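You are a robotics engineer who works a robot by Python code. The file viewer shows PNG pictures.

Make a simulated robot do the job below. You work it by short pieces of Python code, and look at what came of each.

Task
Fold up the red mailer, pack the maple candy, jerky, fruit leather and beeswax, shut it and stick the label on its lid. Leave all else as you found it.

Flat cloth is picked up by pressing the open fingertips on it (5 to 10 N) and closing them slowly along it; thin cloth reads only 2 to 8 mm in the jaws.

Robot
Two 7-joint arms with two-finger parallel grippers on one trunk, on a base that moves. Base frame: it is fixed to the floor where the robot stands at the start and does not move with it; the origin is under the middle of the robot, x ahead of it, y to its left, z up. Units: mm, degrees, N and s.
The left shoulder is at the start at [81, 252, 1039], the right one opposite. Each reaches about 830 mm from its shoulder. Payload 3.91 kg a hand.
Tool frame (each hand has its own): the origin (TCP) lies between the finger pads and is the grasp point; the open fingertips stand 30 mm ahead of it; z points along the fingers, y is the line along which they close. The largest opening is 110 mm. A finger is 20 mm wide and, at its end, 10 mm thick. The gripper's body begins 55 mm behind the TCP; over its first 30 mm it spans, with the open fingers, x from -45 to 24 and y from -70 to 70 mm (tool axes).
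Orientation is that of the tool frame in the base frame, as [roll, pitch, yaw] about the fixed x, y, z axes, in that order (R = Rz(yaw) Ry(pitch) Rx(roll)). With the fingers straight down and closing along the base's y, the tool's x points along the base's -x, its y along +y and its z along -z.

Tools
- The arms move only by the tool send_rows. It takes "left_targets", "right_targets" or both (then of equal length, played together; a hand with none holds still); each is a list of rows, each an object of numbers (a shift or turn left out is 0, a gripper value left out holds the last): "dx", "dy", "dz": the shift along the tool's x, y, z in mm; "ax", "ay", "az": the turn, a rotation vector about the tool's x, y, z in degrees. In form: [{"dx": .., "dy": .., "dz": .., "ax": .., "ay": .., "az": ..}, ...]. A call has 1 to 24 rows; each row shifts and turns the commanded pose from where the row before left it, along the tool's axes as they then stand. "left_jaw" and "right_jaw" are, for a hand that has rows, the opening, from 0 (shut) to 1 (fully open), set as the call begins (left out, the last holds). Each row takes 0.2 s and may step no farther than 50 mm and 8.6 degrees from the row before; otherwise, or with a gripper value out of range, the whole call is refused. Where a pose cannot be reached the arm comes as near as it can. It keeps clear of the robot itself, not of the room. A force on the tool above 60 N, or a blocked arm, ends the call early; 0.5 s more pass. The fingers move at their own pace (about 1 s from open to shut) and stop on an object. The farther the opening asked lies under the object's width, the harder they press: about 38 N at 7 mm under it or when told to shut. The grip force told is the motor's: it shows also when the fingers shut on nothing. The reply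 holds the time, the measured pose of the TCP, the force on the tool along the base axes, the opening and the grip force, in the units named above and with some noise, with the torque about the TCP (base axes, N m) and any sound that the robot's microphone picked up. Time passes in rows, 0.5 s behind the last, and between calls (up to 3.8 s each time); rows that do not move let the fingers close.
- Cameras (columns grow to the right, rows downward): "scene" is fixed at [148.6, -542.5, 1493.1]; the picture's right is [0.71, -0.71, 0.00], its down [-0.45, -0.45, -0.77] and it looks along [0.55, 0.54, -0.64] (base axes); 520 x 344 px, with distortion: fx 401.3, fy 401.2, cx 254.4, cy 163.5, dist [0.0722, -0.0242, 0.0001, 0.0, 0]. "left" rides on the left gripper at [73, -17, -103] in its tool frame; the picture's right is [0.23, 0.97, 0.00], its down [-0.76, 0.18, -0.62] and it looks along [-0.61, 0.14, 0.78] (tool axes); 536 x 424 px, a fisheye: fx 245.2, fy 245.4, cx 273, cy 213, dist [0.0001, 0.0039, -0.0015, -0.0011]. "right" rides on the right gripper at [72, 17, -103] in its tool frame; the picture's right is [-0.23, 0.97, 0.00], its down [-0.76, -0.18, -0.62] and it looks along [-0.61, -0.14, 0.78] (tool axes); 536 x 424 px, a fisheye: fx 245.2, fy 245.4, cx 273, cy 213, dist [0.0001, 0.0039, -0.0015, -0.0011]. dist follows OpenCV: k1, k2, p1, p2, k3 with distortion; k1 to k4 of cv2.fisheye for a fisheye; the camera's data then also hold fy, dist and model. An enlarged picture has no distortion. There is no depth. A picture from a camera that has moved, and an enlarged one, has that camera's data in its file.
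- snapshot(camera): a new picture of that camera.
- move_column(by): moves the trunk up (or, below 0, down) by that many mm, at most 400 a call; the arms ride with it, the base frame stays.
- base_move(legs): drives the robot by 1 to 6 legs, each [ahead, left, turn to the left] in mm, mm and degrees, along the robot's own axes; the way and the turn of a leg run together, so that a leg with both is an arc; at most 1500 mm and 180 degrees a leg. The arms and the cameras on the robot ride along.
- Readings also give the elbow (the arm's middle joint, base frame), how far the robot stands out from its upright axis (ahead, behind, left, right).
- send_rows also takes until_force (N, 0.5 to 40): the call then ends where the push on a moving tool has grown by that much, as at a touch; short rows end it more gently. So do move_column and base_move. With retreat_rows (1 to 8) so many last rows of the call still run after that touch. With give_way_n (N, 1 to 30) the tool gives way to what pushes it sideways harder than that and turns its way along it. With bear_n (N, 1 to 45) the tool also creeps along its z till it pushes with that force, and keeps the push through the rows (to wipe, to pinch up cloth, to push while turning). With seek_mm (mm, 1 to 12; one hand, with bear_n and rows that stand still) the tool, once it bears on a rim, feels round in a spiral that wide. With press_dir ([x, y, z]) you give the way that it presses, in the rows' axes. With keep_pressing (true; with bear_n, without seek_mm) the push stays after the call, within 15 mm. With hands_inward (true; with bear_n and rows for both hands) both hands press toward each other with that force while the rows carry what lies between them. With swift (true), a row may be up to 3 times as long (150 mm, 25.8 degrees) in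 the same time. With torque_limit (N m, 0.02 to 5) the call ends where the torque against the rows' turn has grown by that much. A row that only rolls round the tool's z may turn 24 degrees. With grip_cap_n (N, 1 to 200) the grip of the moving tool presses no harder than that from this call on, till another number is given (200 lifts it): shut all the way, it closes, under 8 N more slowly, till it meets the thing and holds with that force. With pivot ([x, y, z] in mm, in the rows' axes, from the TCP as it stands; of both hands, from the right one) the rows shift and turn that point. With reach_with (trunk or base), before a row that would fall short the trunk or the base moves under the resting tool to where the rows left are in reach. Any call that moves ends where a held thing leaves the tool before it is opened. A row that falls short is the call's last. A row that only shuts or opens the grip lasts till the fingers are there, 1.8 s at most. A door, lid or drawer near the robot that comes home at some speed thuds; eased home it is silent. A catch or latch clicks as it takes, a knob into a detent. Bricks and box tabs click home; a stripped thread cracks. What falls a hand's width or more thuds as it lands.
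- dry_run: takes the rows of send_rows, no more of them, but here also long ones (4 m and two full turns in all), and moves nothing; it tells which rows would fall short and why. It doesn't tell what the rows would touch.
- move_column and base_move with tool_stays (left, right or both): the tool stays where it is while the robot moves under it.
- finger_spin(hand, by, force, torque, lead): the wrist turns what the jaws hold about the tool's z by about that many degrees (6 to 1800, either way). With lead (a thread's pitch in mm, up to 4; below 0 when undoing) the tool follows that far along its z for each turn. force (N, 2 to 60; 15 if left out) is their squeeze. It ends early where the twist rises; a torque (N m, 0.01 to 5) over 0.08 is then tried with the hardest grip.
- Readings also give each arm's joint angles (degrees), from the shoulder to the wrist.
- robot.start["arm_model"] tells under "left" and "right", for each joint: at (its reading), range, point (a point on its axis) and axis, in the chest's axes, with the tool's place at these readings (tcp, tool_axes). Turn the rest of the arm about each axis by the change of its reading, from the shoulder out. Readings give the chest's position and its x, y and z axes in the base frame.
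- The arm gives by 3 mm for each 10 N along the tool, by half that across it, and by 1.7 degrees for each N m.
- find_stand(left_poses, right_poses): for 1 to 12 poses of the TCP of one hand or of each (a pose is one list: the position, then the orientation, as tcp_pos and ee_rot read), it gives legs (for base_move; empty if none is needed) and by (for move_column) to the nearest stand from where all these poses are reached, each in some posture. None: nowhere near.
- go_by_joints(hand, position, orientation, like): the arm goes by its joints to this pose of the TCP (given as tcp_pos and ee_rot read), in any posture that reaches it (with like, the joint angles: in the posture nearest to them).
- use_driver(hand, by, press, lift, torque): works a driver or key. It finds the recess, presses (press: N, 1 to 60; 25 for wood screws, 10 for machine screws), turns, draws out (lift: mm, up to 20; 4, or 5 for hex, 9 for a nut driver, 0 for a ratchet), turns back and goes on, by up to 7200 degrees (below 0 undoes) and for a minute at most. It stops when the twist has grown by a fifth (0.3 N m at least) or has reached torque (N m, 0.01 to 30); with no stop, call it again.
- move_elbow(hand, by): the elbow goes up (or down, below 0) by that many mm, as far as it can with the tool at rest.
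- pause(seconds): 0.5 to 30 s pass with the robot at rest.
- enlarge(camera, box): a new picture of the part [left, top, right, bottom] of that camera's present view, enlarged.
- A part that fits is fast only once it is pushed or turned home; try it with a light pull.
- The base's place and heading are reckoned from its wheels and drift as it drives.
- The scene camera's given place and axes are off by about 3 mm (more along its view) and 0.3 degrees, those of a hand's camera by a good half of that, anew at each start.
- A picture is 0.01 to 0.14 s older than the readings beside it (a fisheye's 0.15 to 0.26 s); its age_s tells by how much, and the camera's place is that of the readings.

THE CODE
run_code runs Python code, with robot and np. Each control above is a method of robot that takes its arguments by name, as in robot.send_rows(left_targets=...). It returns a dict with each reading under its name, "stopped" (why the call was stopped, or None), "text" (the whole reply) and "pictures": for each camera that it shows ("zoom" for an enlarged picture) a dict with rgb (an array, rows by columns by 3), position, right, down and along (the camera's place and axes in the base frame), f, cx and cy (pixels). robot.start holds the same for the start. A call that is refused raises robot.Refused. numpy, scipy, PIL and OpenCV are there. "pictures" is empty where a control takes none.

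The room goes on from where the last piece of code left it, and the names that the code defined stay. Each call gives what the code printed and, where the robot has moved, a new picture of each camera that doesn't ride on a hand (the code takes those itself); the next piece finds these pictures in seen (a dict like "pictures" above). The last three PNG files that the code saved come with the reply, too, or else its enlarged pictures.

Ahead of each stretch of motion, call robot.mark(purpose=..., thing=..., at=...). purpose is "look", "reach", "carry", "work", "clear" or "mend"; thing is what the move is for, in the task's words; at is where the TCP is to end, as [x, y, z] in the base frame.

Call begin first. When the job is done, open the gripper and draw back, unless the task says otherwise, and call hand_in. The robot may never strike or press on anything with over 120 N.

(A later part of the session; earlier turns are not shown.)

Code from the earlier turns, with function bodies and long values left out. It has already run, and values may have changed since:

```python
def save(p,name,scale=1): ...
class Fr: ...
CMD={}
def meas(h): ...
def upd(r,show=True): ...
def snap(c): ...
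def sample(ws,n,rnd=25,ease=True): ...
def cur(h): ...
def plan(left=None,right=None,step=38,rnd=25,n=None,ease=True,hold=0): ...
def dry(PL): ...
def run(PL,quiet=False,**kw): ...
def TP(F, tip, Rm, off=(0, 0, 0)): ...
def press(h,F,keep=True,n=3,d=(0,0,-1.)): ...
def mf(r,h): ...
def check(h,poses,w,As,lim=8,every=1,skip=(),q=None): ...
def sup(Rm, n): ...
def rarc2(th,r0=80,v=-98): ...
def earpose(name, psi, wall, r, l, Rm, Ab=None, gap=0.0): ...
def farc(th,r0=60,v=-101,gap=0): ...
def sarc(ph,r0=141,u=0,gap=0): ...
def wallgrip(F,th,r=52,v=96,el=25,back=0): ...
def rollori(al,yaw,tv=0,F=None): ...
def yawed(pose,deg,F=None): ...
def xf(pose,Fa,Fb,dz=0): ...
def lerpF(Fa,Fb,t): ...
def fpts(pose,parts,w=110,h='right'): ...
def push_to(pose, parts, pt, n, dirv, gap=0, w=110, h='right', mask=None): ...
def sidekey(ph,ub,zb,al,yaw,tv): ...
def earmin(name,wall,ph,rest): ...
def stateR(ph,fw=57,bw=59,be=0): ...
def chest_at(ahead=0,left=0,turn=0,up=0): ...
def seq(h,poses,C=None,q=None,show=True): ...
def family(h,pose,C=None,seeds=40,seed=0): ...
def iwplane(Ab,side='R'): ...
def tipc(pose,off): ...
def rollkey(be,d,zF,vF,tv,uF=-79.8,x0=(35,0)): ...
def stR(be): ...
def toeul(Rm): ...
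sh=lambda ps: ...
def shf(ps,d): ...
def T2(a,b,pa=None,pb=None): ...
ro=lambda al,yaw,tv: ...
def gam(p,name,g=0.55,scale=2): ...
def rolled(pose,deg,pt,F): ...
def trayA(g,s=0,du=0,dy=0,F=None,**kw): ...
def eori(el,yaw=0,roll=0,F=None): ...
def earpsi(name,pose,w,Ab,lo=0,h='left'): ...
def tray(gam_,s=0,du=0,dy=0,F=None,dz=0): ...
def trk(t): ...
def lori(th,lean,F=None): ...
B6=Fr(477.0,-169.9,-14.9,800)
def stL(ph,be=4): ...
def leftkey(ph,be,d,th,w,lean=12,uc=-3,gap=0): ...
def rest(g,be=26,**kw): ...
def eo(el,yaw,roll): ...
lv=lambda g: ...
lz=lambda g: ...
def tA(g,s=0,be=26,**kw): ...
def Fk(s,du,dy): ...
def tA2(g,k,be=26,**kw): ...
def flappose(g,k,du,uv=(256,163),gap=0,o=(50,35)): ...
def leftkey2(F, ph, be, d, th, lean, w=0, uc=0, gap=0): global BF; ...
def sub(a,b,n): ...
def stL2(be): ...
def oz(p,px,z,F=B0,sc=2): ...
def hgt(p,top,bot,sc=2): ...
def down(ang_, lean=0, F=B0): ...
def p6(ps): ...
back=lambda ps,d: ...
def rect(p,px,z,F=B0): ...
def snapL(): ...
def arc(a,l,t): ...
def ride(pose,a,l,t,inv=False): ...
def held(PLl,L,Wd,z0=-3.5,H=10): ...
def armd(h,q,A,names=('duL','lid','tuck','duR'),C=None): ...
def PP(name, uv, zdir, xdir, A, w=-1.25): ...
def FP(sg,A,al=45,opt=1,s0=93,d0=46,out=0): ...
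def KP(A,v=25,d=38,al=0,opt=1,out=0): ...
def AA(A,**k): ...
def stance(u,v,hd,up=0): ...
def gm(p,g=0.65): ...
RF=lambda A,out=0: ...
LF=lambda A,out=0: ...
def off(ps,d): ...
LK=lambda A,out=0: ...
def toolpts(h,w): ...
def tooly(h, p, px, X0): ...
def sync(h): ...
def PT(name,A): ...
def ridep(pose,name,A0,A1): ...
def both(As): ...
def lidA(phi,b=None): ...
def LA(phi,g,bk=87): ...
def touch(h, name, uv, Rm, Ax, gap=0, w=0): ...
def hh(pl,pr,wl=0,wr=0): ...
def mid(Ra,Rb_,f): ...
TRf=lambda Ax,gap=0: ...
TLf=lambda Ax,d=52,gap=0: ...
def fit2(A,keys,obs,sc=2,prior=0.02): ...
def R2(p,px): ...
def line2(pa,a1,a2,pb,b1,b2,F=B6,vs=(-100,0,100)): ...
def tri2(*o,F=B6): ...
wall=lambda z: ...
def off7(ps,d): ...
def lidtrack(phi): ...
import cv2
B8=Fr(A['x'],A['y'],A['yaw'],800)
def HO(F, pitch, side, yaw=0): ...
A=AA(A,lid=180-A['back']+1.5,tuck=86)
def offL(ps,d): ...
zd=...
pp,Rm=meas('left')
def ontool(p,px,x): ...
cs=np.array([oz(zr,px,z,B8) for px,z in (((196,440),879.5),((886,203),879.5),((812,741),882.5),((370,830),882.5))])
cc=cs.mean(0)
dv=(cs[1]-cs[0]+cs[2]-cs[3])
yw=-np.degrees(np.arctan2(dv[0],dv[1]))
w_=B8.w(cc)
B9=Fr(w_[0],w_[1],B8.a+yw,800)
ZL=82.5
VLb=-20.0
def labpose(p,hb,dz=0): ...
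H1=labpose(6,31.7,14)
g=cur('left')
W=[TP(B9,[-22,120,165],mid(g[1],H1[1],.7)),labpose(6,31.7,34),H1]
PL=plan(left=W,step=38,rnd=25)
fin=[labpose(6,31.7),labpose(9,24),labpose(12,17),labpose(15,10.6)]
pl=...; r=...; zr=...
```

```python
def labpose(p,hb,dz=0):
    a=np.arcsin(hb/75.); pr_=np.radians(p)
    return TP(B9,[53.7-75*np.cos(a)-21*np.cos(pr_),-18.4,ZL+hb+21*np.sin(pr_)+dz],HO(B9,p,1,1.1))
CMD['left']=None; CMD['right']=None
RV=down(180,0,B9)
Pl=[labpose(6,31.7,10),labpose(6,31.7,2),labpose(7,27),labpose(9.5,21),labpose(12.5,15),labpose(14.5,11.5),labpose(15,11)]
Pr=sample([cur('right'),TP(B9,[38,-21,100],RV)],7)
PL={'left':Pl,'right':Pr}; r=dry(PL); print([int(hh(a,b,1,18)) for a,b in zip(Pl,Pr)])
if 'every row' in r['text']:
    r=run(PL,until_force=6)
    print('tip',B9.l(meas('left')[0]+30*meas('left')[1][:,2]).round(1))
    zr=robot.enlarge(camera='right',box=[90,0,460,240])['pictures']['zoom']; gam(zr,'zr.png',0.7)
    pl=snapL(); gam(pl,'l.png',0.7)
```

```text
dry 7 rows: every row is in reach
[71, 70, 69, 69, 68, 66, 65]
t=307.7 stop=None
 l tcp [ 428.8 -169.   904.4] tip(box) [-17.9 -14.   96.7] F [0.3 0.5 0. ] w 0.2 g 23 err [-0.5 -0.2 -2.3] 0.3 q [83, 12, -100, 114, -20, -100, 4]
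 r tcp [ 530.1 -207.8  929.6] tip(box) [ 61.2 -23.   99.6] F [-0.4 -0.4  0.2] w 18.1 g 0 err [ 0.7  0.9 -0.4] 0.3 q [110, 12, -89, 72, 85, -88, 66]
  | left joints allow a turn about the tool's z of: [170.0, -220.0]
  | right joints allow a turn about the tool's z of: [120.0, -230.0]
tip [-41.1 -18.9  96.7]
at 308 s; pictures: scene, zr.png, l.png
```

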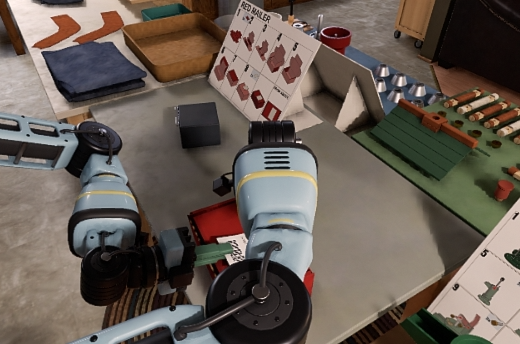

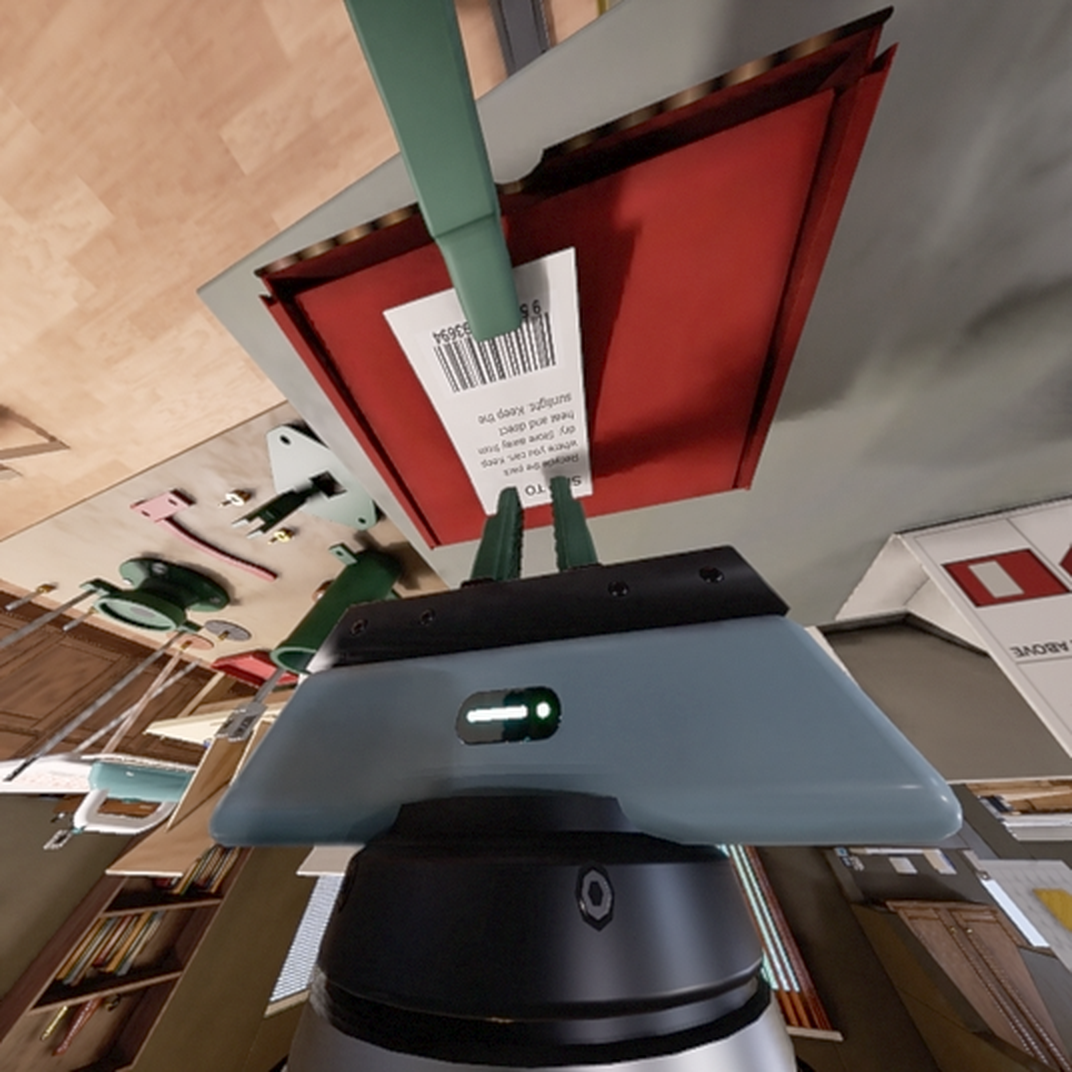

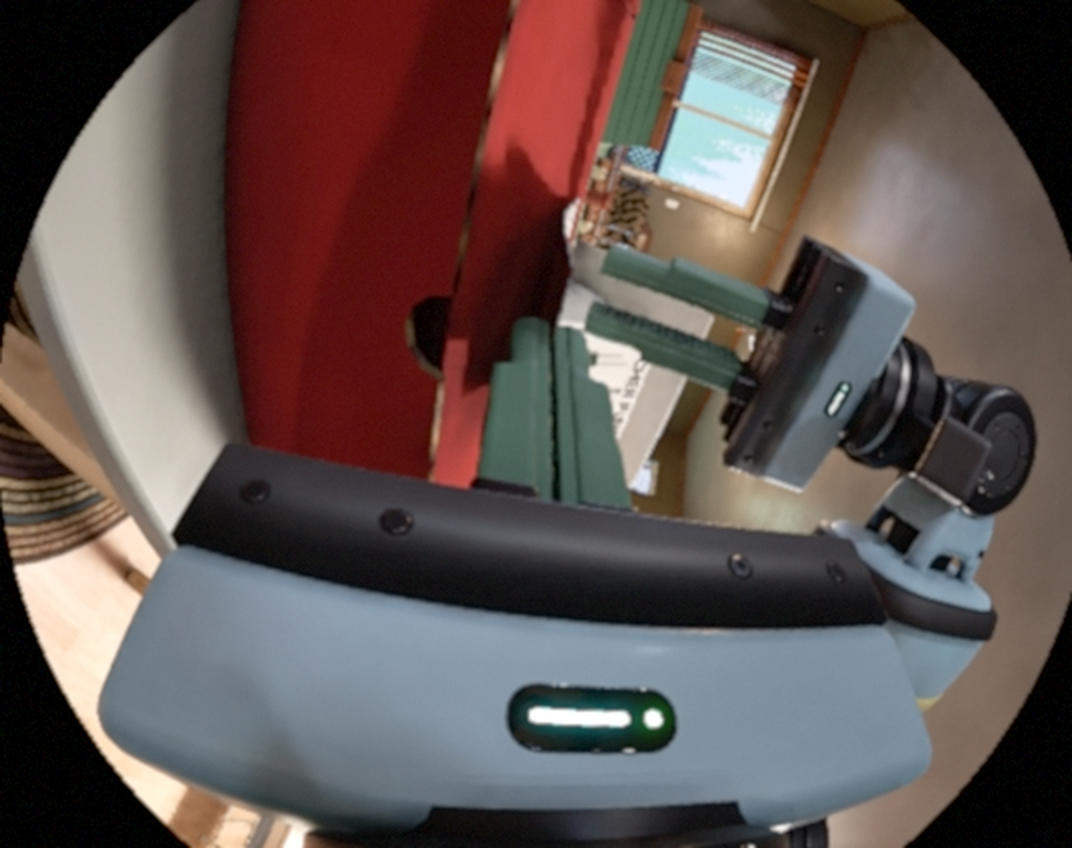

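```python
print('near',oz(zr,(383,311),901.4,B9),oz(zr,(574,247),901.4,B9),'far',oz(zr,(486,515),882.5,B9),oz(zr,(593,494),882.5,B9))
print('lid',[oz(zr,px,z,B9) for px,z in (((298,295),879.5),((836,89),879.5),((737,488),882.5),((440,543),882.5))])
P1=TP(B9,[38,-21,83],RV)
robot.mark(purpose='work',thing='label',at=P1[0].tolist())
r=run({'right':[TP(B9,[38,-21,92],RV),TP(B9,[38,-21,87],RV)]},quiet=True)
r=press('right',6,keep=True,n=4)
print('right tip',B9.l(meas('right')[0]+30*meas('right')[1][:,2]).round(1))
pr=snap('right'); gam(pr,'r.png',0.7); zl=robot.enlarge(camera='left',box=[220,80,340,220])['pictures']['zoom']; gam(zl,'zl.png',0.6)
```

```text
near [-55.8 -60.4 101.4] [-55.2  14.3 101.4] far [ 54.8 -62.5  82.5] [55.3 14.1 82.5]
lid [array([ -72.6, -103.3,   79.5]), array([-72.8, 103.9,  79.5]), array([ 72.7, 107.6,  82.5]), array([  71.5, -107. ,   82.5])]
t=309.5 stop=None
 l tcp [ 429.1 -169.   904.4] tip(box) [-17.6 -13.9  96.7] F [ 0.8  0.8 -0.1] w 0.2 g 23 err [-0.2 -0.2 -2.3] 0.2 q [83, 12, -100, 114, -20, -100, 4]
 r tcp [ 529.6 -209.1  911.8] tip(box) [ 61.1 -24.4  81.8] F [-0.2 -1.3  6.7] w 18.2 g 0 err [ 0.2 -0.4 -5.2] 0.4 q [108, 12, -90, 72, 84, -87, 66]
  | left_mean force: [0.49, -0.01, -0.45]
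  | right_mean force: [-0.07, 0.16, 1.87]
  | right joints allow a turn about the tool's z of: [110.0, -230.0]
right tip [ 38.5 -21.4  81.8]
at 310 s; pictures: scene, r.png, zl.png
```

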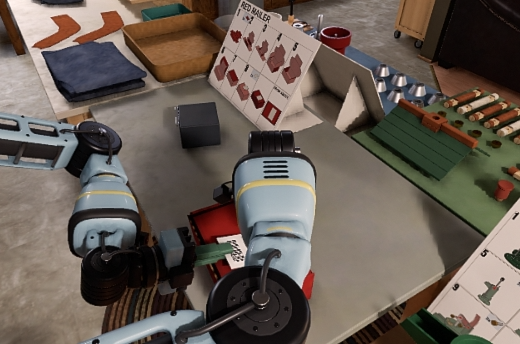

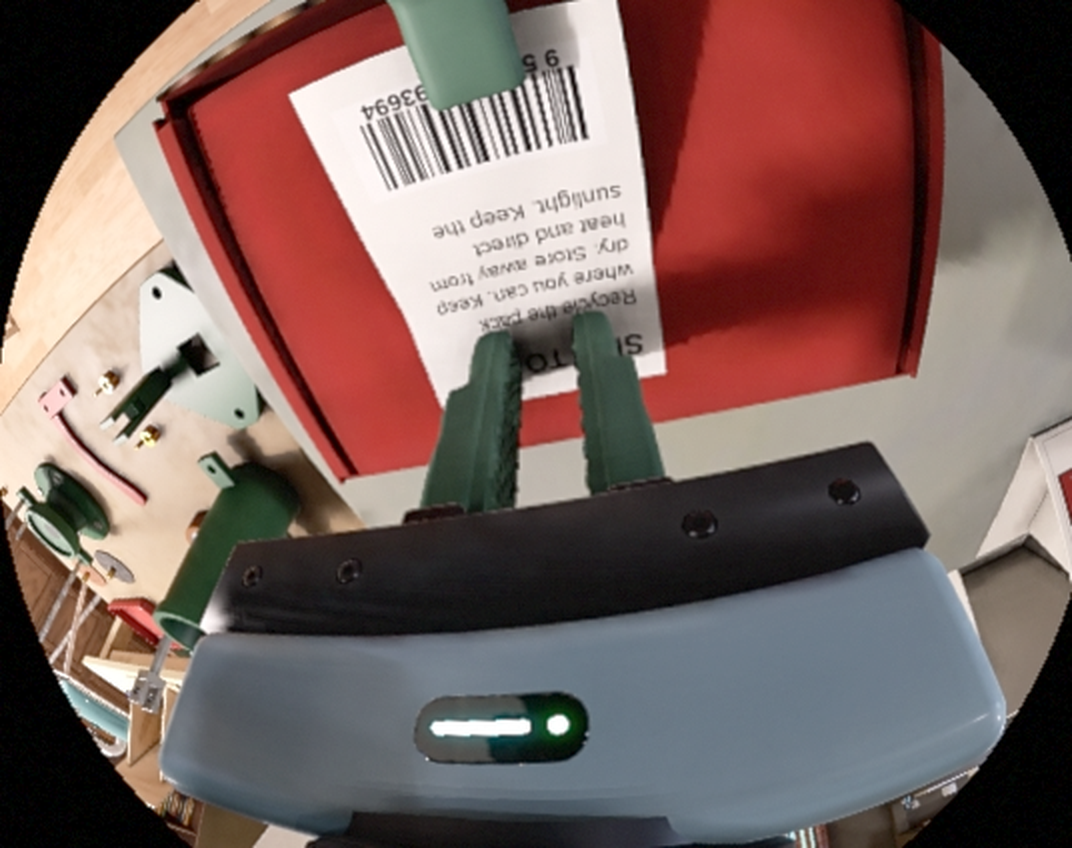

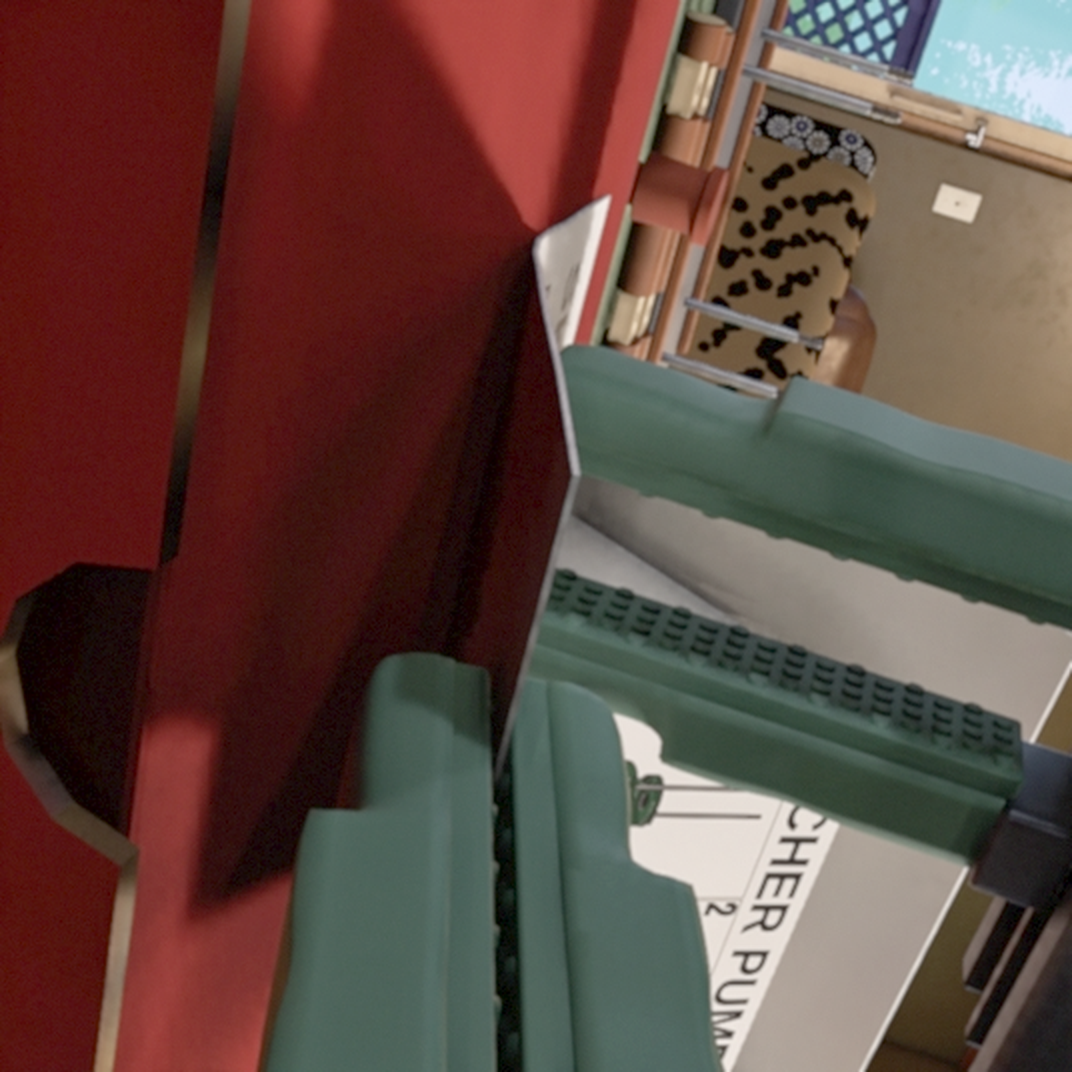

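```python
CMD['left']=None; g=meas('left'); up=lambda ps,z:(ps[0]+np.array([0,0,z]),ps[1])
E=up(back(g,85),4); E=(E[0]+B9.R@np.array([0,15,0.]),E[1])
Pl=[up(g,2.5),up(g,3.5),up(back(g,8),3),up(back(g,22),1.5),up(back(g,42),2),up(back(g,70),3.5),E]
Pl[5]=(Pl[5][0]+B9.R@np.array([0,9,0.]),Pl[5][1])
check('left',Pl,8,A,lim=6,every=2); r=dry({'left':Pl}); print(int(hh(E,TP(B9,[-40,-22,80],RV),8,18)))
if 'every row' in r['text']:
    robot.mark(purpose='clear',thing='label',at=E[0].tolist())
    r=run({'left':Pl},left_jaw=8/110)
    pr=snap('right'); gam(pr,'r.png',0.7); zl=robot.enlarge(camera='left',box=[220,90,340,230])['pictures']['zoom']; gam(zl,'zl.png',0.6)
```

```text
l 0 [-18. -14.  99.] q [75, 12, -92, 114, -26, -97, -5]  tip--lid 6
l 2 [-25. -13. 102.] q [60, 11, -79, 116, -36, -90, -18]  
l 4 [-58. -10. 109.] q [46, 8, -71, 121, -45, -86, -30]  
l 6 [-98.   8. 123.] q [33, 7, -67, 129, -53, -82, -39]  
dry 7 rows: every row is in reach
56
t=311.4 stop=None
 l tcp [ 355.9 -126.6  931.2] tip(box) [-99.3   8.3 123.5] F [ 0.6  0.1 -1.2] w 8.5 g 0 err [-1.2  0.7  0.9] 0.0 q [76, 12, -100, 129, -29, -113, -5]
 r tcp [ 529.5 -209.   911.8] tip(box) [ 61.  -24.3  81.8] F [-1.   0.3  6.5] w 18.1 g 0 err None  q [109, 12, -90, 72, 84, -87, 66]
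  | left joints allow a turn about the tool's z of: [170.0, -220.0]
at 311 s; pictures: scene, r.png, zl.png
```

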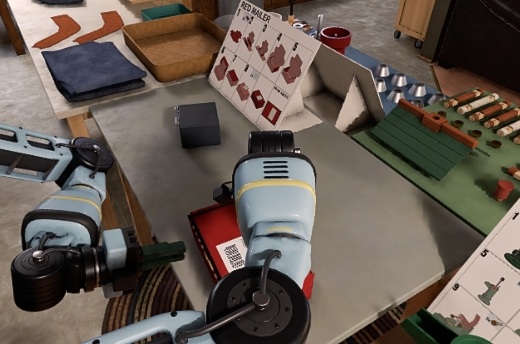

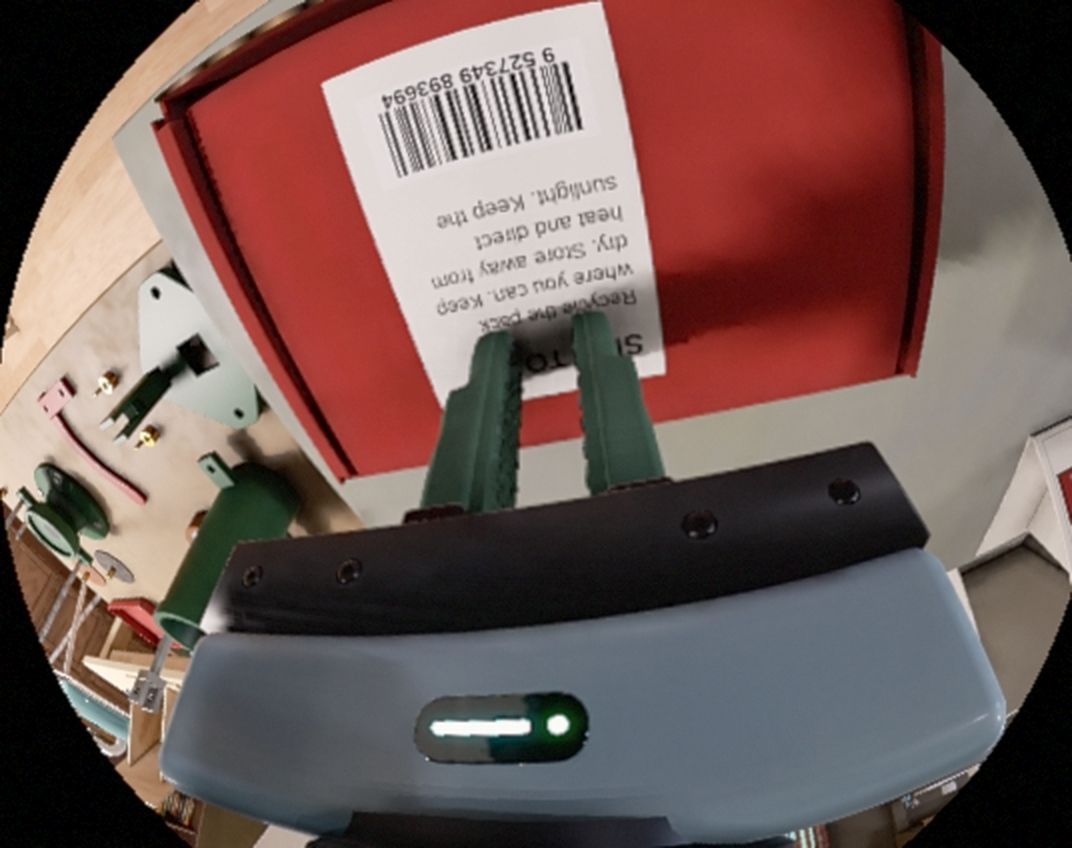

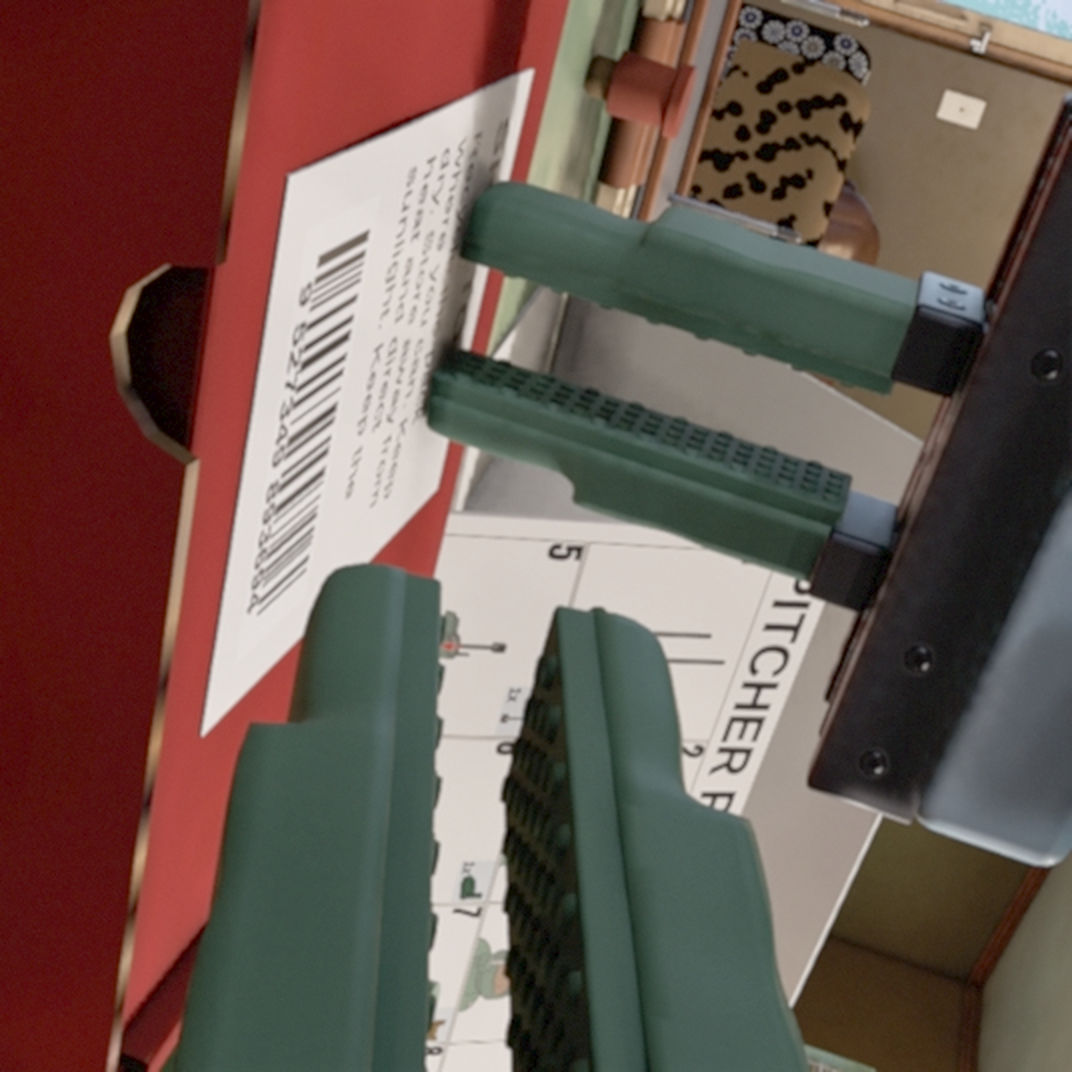

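```python
robot.mark(purpose='work',thing='label',at=TP(B9,[-39,-23,79],RV)[0].tolist())
r=press('right',13,keep=False,n=4)
for u0,u1,zc_ in ((38.5,0,80.5),(0,-39,79.3)):
    CMD['right']=None; g=meas('right'); z0=B9.l(g[0]+30*g[1][:,2])[2]; fz=max(r['right_contact_force'][2],0); comp=0.3*fz
    # the commanded pose lies below the measured one by the arm's give, so the rise allows for it
    r=run({'right':[TP(B9,[u0-1,-22,z0+comp+5],RV),TP(B9,[(u0+u1)/2,-22.5,z0+comp+7],RV),TP(B9,[u1+1,-23,z0+comp+4],RV),TP(B9,[u1,-23,zc_+comp+0.5],RV)]},quiet=True)
    r=press('right',13,keep=False,n=5)
    print('right tip',B9.l(meas('right')[0]+30*meas('right')[1][:,2]).round(1))
pr=snap('right'); gam(pr,'r.png',0.7); zl=robot.enlarge(camera='left',box=[220,90,340,230])['pictures']['zoom']; gam(zl,'zl.png',0.6)
```

```text
t=312.3 stop=None
 l tcp [ 355.6 -127.   931. ] tip(box) [-99.5   7.8 123.3] F [ 0.1 -0.3  0. ] w 8.5 g 0 err [-1.5  0.3  0.7] 0.0 q [76, 12, -100, 129, -29, -113, -5]
 r tcp [ 529.4 -209.   911.7] tip(box) [ 61.  -24.3  81.7] F [-2.3 -1.6 14.1] w 18.1 g 0 err [-0.1  0.  -0.1] 0.2 q [108, 12, -90, 72, 84, -87, 66]
  | left_mean force: [0.29, 0.04, -0.06]
  | right_mean force: [-1.46, -0.94, 11.21]
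  | right joints allow a turn about the tool's z of: [110.0, -230.0]
t=314.6 stop=None
 l tcp [ 355.8 -126.9  930.8] tip(box) [-99.3   8.  123.1] F [0.5 0.7 0.3] w 8.5 g 0 err [-1.3  0.4  0.5] 0.0 q [76, 12, -100, 129, -29, -113, -5]
 r tcp [ 494.2 -195.9  911.9] tip(box) [ 23.3 -20.7  81.9] F [-0.5 -2.2 12. ] w 18.2 g 0 err [ 1.1  1.2 -3.3] 0.2 q [108, 15, -89, 82, 83, -88, 73]
  | left_mean force: [0.39, -0.27, -0.03]
  | right_mean force: [-1.14, -1.56, 11.29]
  | right joints allow a turn about the tool's z of: [100.0, -240.0]
right tip [  0.5 -21.4  81.9]
t=316.8 stop=None
 l tcp [ 355.6 -127.1  931. ] tip(box) [-99.4   7.7 123.3] F [ 0.4 -0.3  0.6] w 8.5 g 0 err [-1.5  0.2  0.7] 0.0 q [76, 12, -100, 129, -29, -113, -5]
 r tcp [ 457.3 -184.6  910.5] tip(box) [-15.4 -19.3  80.5] F [ 0.8 -3.1 12. ] w 18.6 g 0 err [ 0.7 -1.2 -2.9] 0.3 q [106, 17, -89, 92, 82, -89, 80]
  | left_mean force: [0.25, -0.46, 0.01]
  | right_mean force: [-0.1, -2.76, 12.21]
  | right joints allow a turn about the tool's z of: [90.0, -250.0]
right tip [-38.1 -23.9  80.5]
at 317 s; pictures: scene, r.png, zl.png
```

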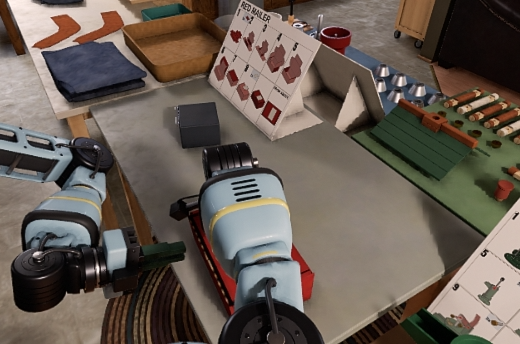

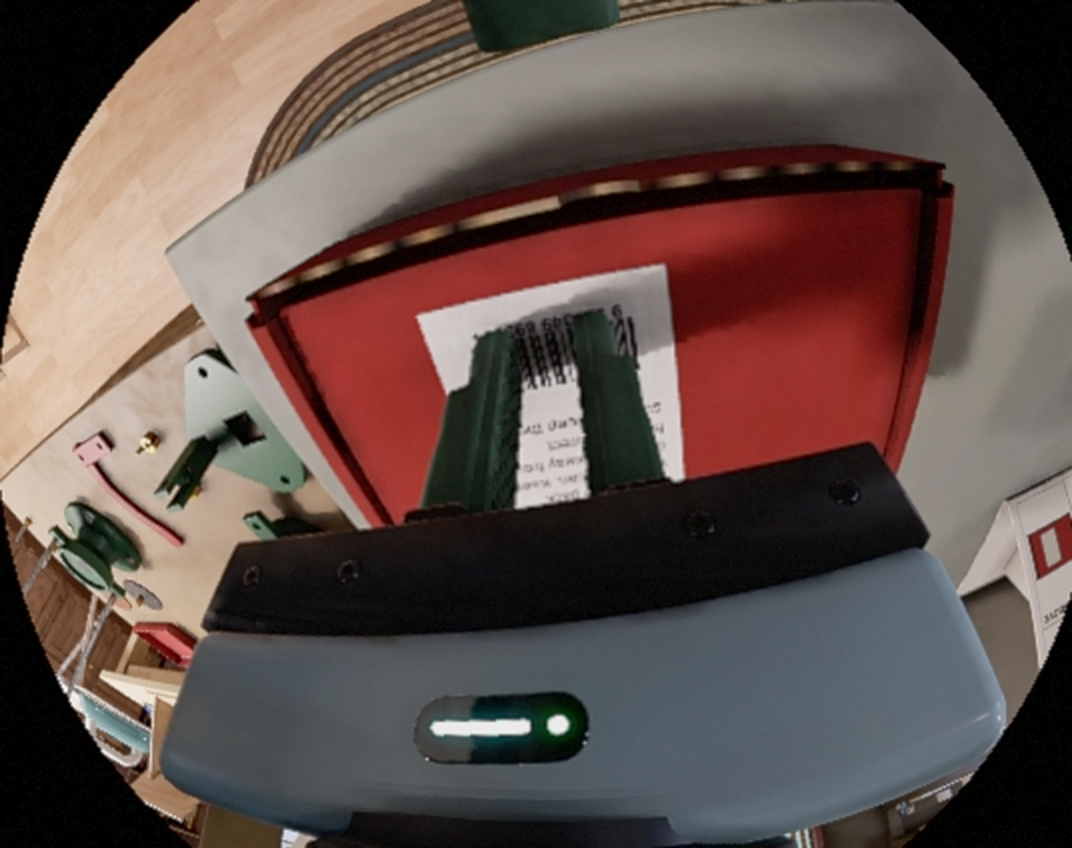

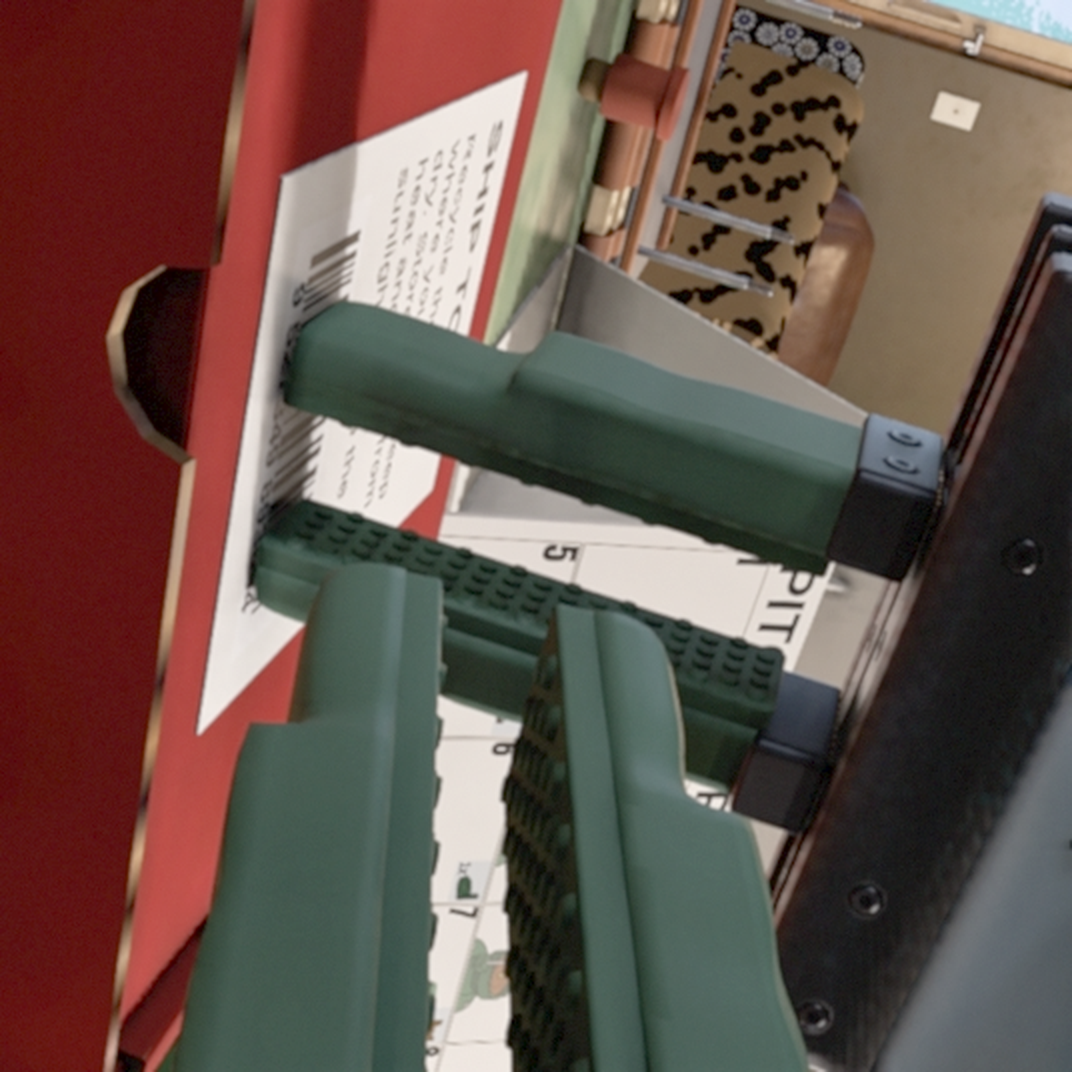

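```python
CMD['left']=None; CMD['right']=None; gl=meas('left'); gr=meas('right')
RD=down(120,25,B6)
WL=[TP(B6,[-85,70,175],mid(gl[1],RD,.4)),TP(B6,[-30,280,190],RD)]
WR=[up(gr,70),TP(B6,[-50,-290,180],down(180,0,B6))]
PL=plan(left=WL,right=WR,step=36,rnd=30); print(len(PL['left']))
check('left',PL['left'],80,A,lim=25,every=1); check('right',PL['right'],80,A,lim=25,every=3); r=dry(PL); print([int(hh(a,b,80,80)) for a,b in zip(PL['left'],PL['right'])])
```

```text
12
l 0 [-97.  16. 130.] q [60, 14, -84, 132, -35, -105, -20]  
l 1 [-94.  31. 142.] q [49, 11, -69, 136, -34, -102, -31]  
l 2 [-90.  45. 153.] q [42, 5, -57, 139, -30, -102, -42]  
l 3 [-87.  59. 165.] q [39, -2, -48, 141, -26, -107, -49]  
l 4 [-82.  79. 174.] q [41, -5, -39, 142, -19, -114, -51]  
l 5 [-75. 109. 177.] q [36, -22, -23, 143, -23, -115, -72]  
l 6 [-66. 141. 178.] q [38, -23, -13, 142, -18, -115, -75] ERR 11 
l 7 [-58. 172. 180.] q [40, -23, -4, 141, -13, -115, -76] ERR 22 
l 8 [-50. 204. 183.] q [43, -23, 4, 138, -10, -115, -77] ERR 34 
l 9 [-41. 236. 186.] q [47, -23, 12, 135, -8, -115, -78] ERR 45 
l 10 [-33. 267. 189.] q [53, -23, 20, 129, -10, -115, -81] ERR 57 
l 11 [-30. 280. 190.] q [56, -23, 24, 126, -12, -115, -82] ERR 62 
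r 0 [-15. -19.  99.] q [111, 17, -91, 92, 86, -88, 80]  tip+-lid 19; tip--lid 19
r 3 [-21. -62. 155.] q [121, 24, -94, 98, 95, -87, 78]  
r 6 [ -33. -154.  165.] q [123, 40, -95, 107, 96, -88, 70]  
r 9 [ -44. -247.  175.] q [124, 54, -94, 112, 96, -91, 58]  
r 11 [ -50. -290.  180.] q [123, 61, -93, 112, 96, -93, 52]  
dry 12 rows: left hand would fall short: row 6, 7, 8, 9, 10, 11, 12 (row 6: the arm would meet the robot's body; short by 18.0 mm and 4.0 degrees; another posture of the arm reaches the last pose; with reach_with the robot looks for a place from which the rows are in reach)
[33, 43, 45, 65, 98, 155, 208, 266, 330, 396, 457, 481]
at 317 s; pictures: scene
```

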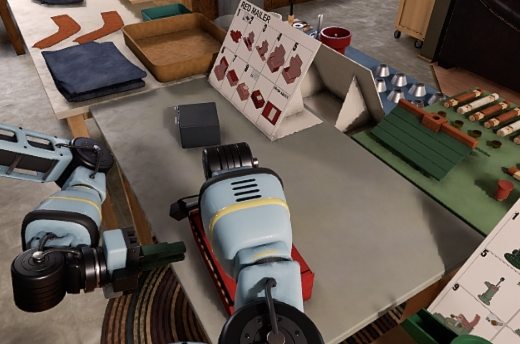

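```python
RD=HO(B8,12,1,-6)
WL=[TP(B6,[-70,80,152],mid(gl[1],RD,.3)),TP(B6,[-10,200,160],mid(gl[1],RD,.7)),TP(B6,[10,310,165],RD)]
PL=plan(left=WL,right=WR,step=36,rnd=30); print(len(PL['left']))
check('left',PL['left'],70,A,lim=25,every=2); r=dry(PL); print([int(hh(a,b,70,70)) for a,b in zip(PL['left'],PL['right'])])
if 'every row' in r['text']:
    robot.mark(purpose='clear',thing='red mailer',at=WR[-1][0].tolist())
    r=run({h:PL[h][:2] for h in PL},quiet=True)
    r=run({h:PL[h][2:] for h in PL},left_jaw=70/110,right_jaw=70/110,grip_cap_n=200)
    zs=robot.enlarge(camera='scene',box=[170,185,335,344])['pictures']['zoom']; gam(zs,'zs.png',0.7)
    ps=snap('scene'); save(ps,'s.png',2)
    pr=snap('right'); gam(pr,'r.png',0.7)
```

```text
11
l 0 [-92.  25. 130.] q [62, 17, -87, 132, -38, -103, -19]  
l 2 [-68.  82. 150.] q [48, 25, -67, 139, -36, -88, -32]  
l 4 [-39. 141. 156.] q [42, 35, -53, 142, -27, -76, -33]  
l 6 [-12. 200. 160.] q [40, 47, -43, 141, -18, -64, -29]  
l 8 [  2. 265. 163.] q [35, 60, -35, 138, -12, -52, -21]  
l 10 [ 10. 310. 165.] q [30, 69, -28, 135, -12, -42, -13]  
dry 11 rows: every row is in reach
[41, 49, 68, 121, 177, 226, 284, 347, 413, 480, 506]
t=320.0 stop=None
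 l tcp [541.1 141.1 970.9] tip(box) [ 10.8 311.5 164.6] F [-0.3  0.2  0.1] w 70.1 g 0 err [ 1.2  1.2 -0.3] 0.2 q [75, 79, -80, 135, -23, -47, 9]
 r tcp [ 353.1 -435.3 1001.7] tip(box) [ -51.5 -288.3  171.7] F [-0.6  0.   0.3] w 69.7 g 0 err [-1.   2.  -8.3] 0.1 q [112, 61, -80, 113, 92, -98, 52]
  | left joints allow a turn about the tool's z of: [190.0, -170.0]
  | right joints allow a turn about the tool's z of: [120.0, -220.0]
at 320 s; pictures: scene, zs.png, s.png, r.png
```

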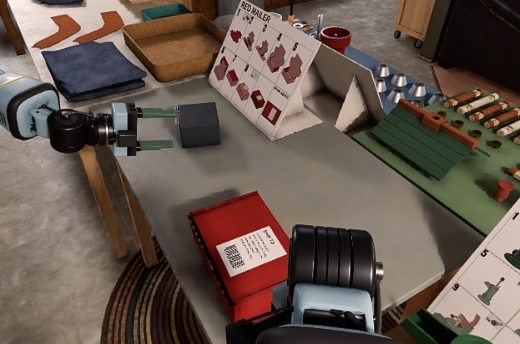

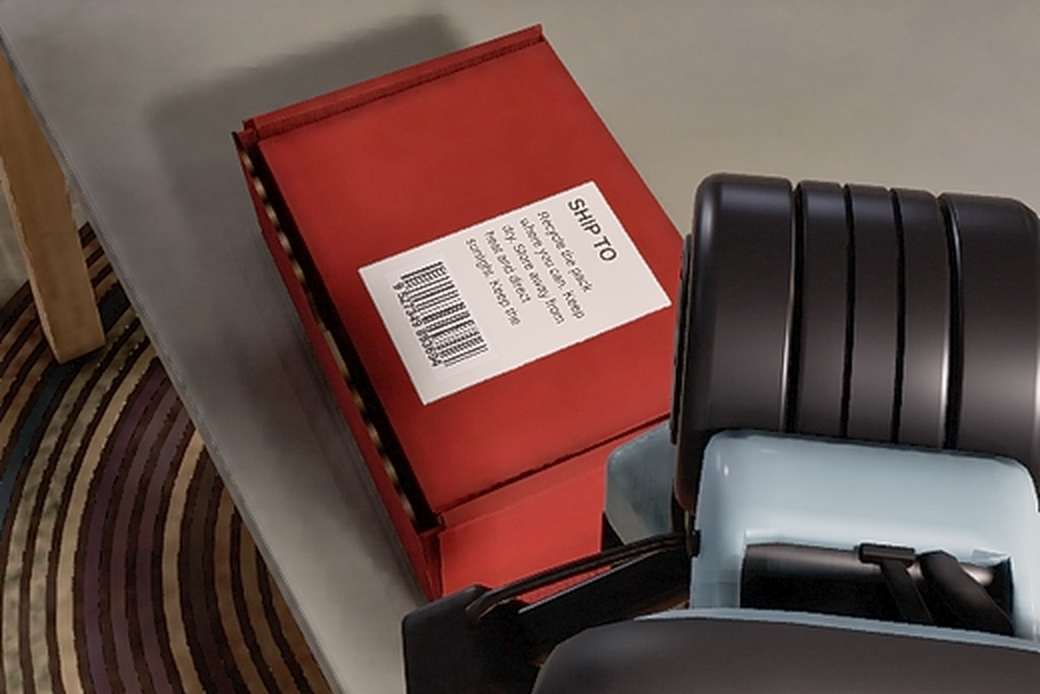

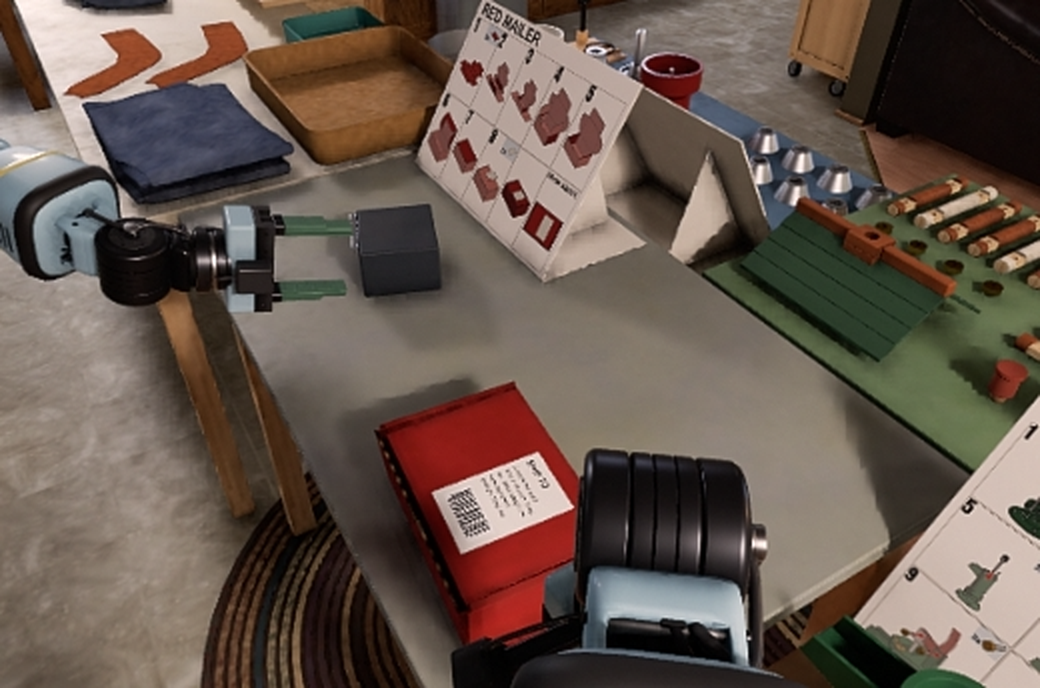

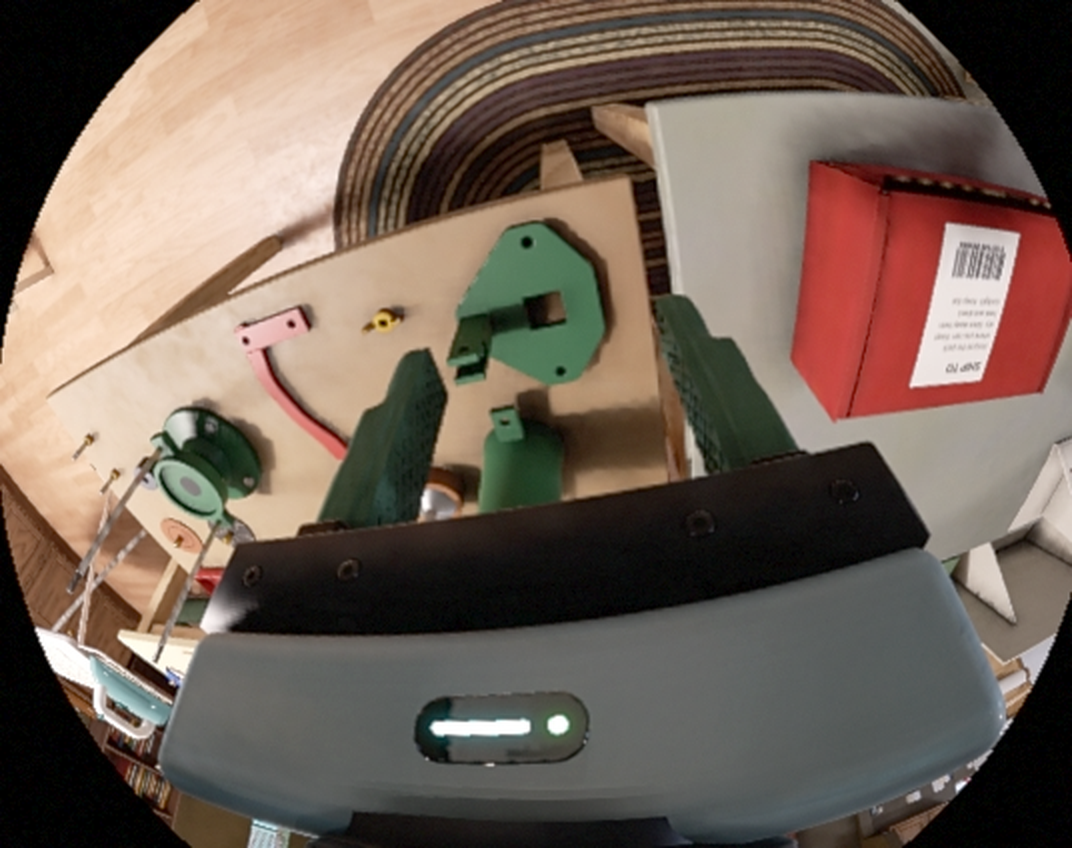

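```python
z0=zs
r=robot.pause(seconds=8); upd(r,False)
zs=robot.enlarge(camera='scene',box=[170,185,335,344])['pictures']['zoom']
d=np.abs(cv2.GaussianBlur(zs['rgb'].astype(np.float32),(0,0),1.2)-cv2.GaussianBlur(z0['rgb'].astype(np.float32),(0,0),1.2)).max(2)
print('change over the box: max %.0f, share over 25: %.4f'%(d[:300,100:335].max(),(d[:300,100:335]>25).mean()))
gam(zs,'zs.png',0.7)
zr=robot.enlarge(camera='right',box=[385,65,536,220])['pictures']['zoom']; gam(zr,'zr.png',0.7)
print('label',[oz(zs,px,z,B9) for px,z in (((358,268),880),((594,181),882.5),((671,304),882.5),((424,404),880))])
```

```text
change over the box: max 46, share over 25: 0.0038
label [array([-62.5,  15.8,  80. ]), array([52.1, 16.3, 82.5]), array([ 51.4, -59.5,  82.5]), array([-62.3, -60.7,  80. ])]
at 328 s; pictures: scene, zs.png, zr.png
```

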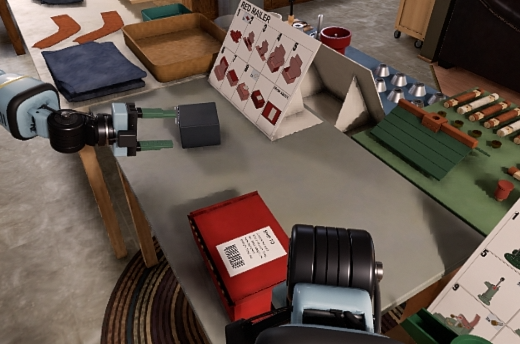

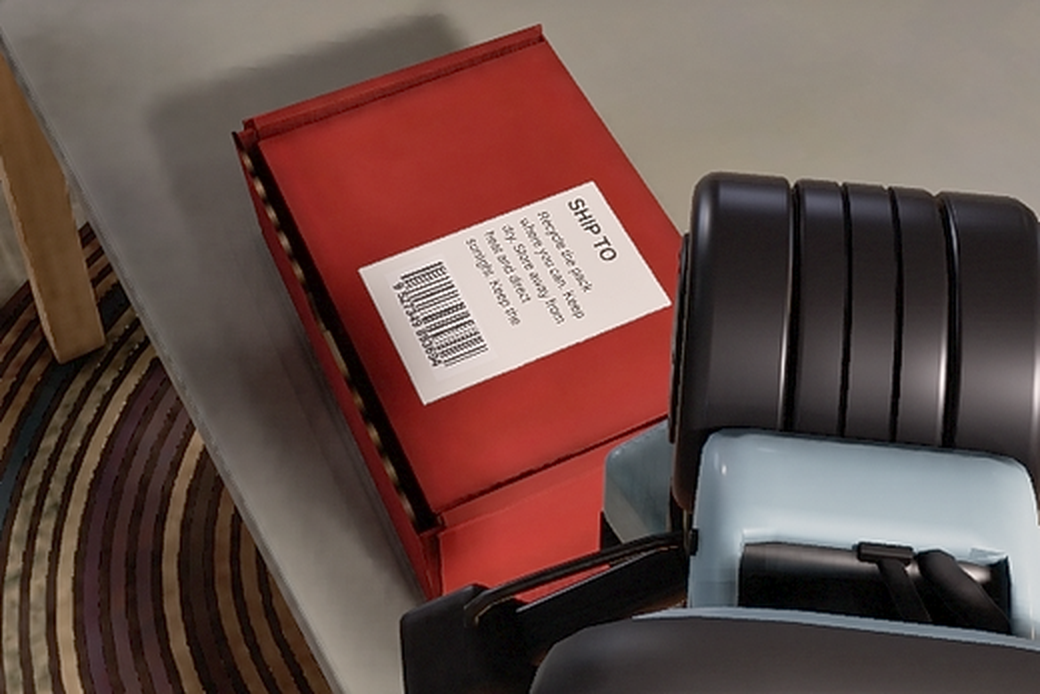

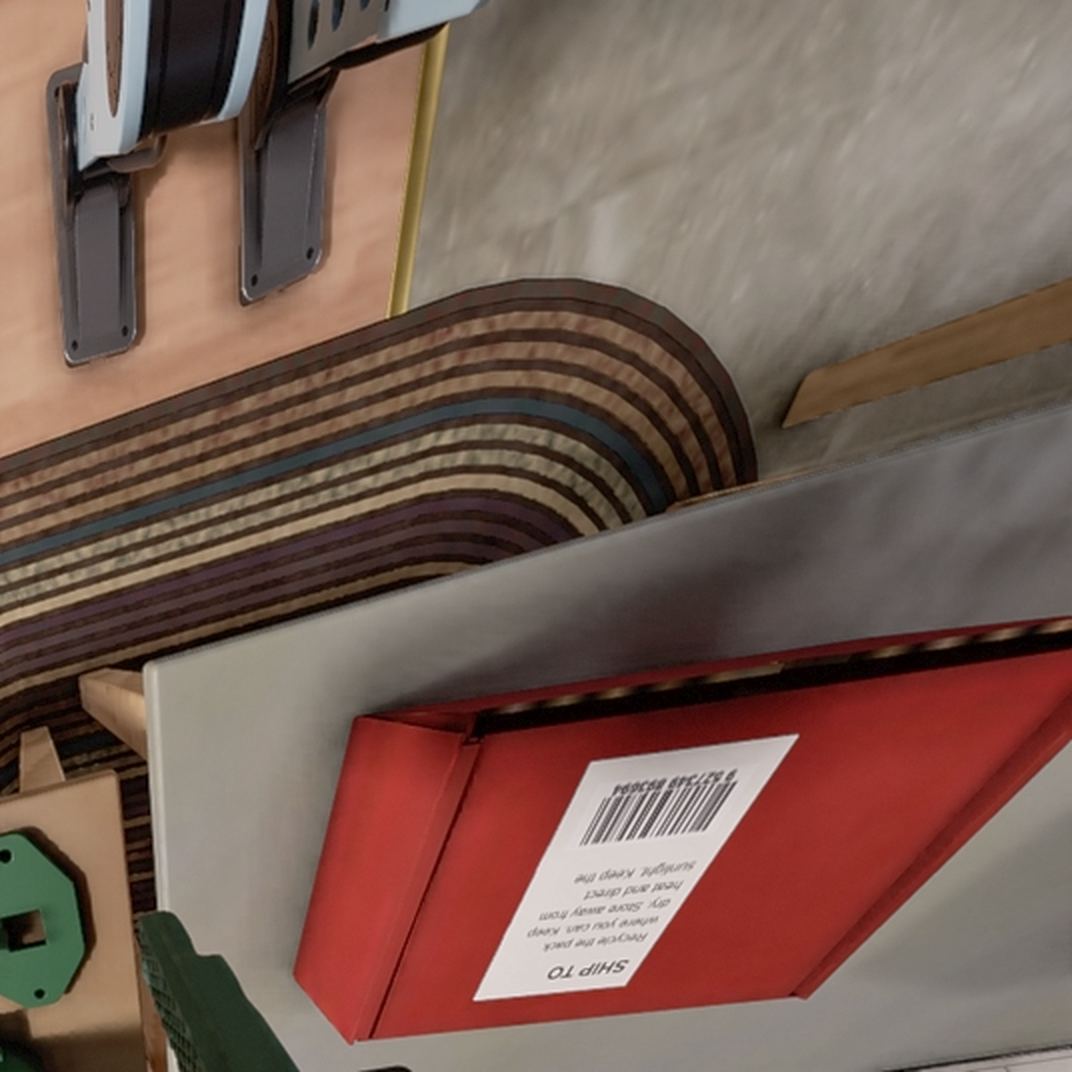

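Request:
hand_in()

```text
Handed in.
```

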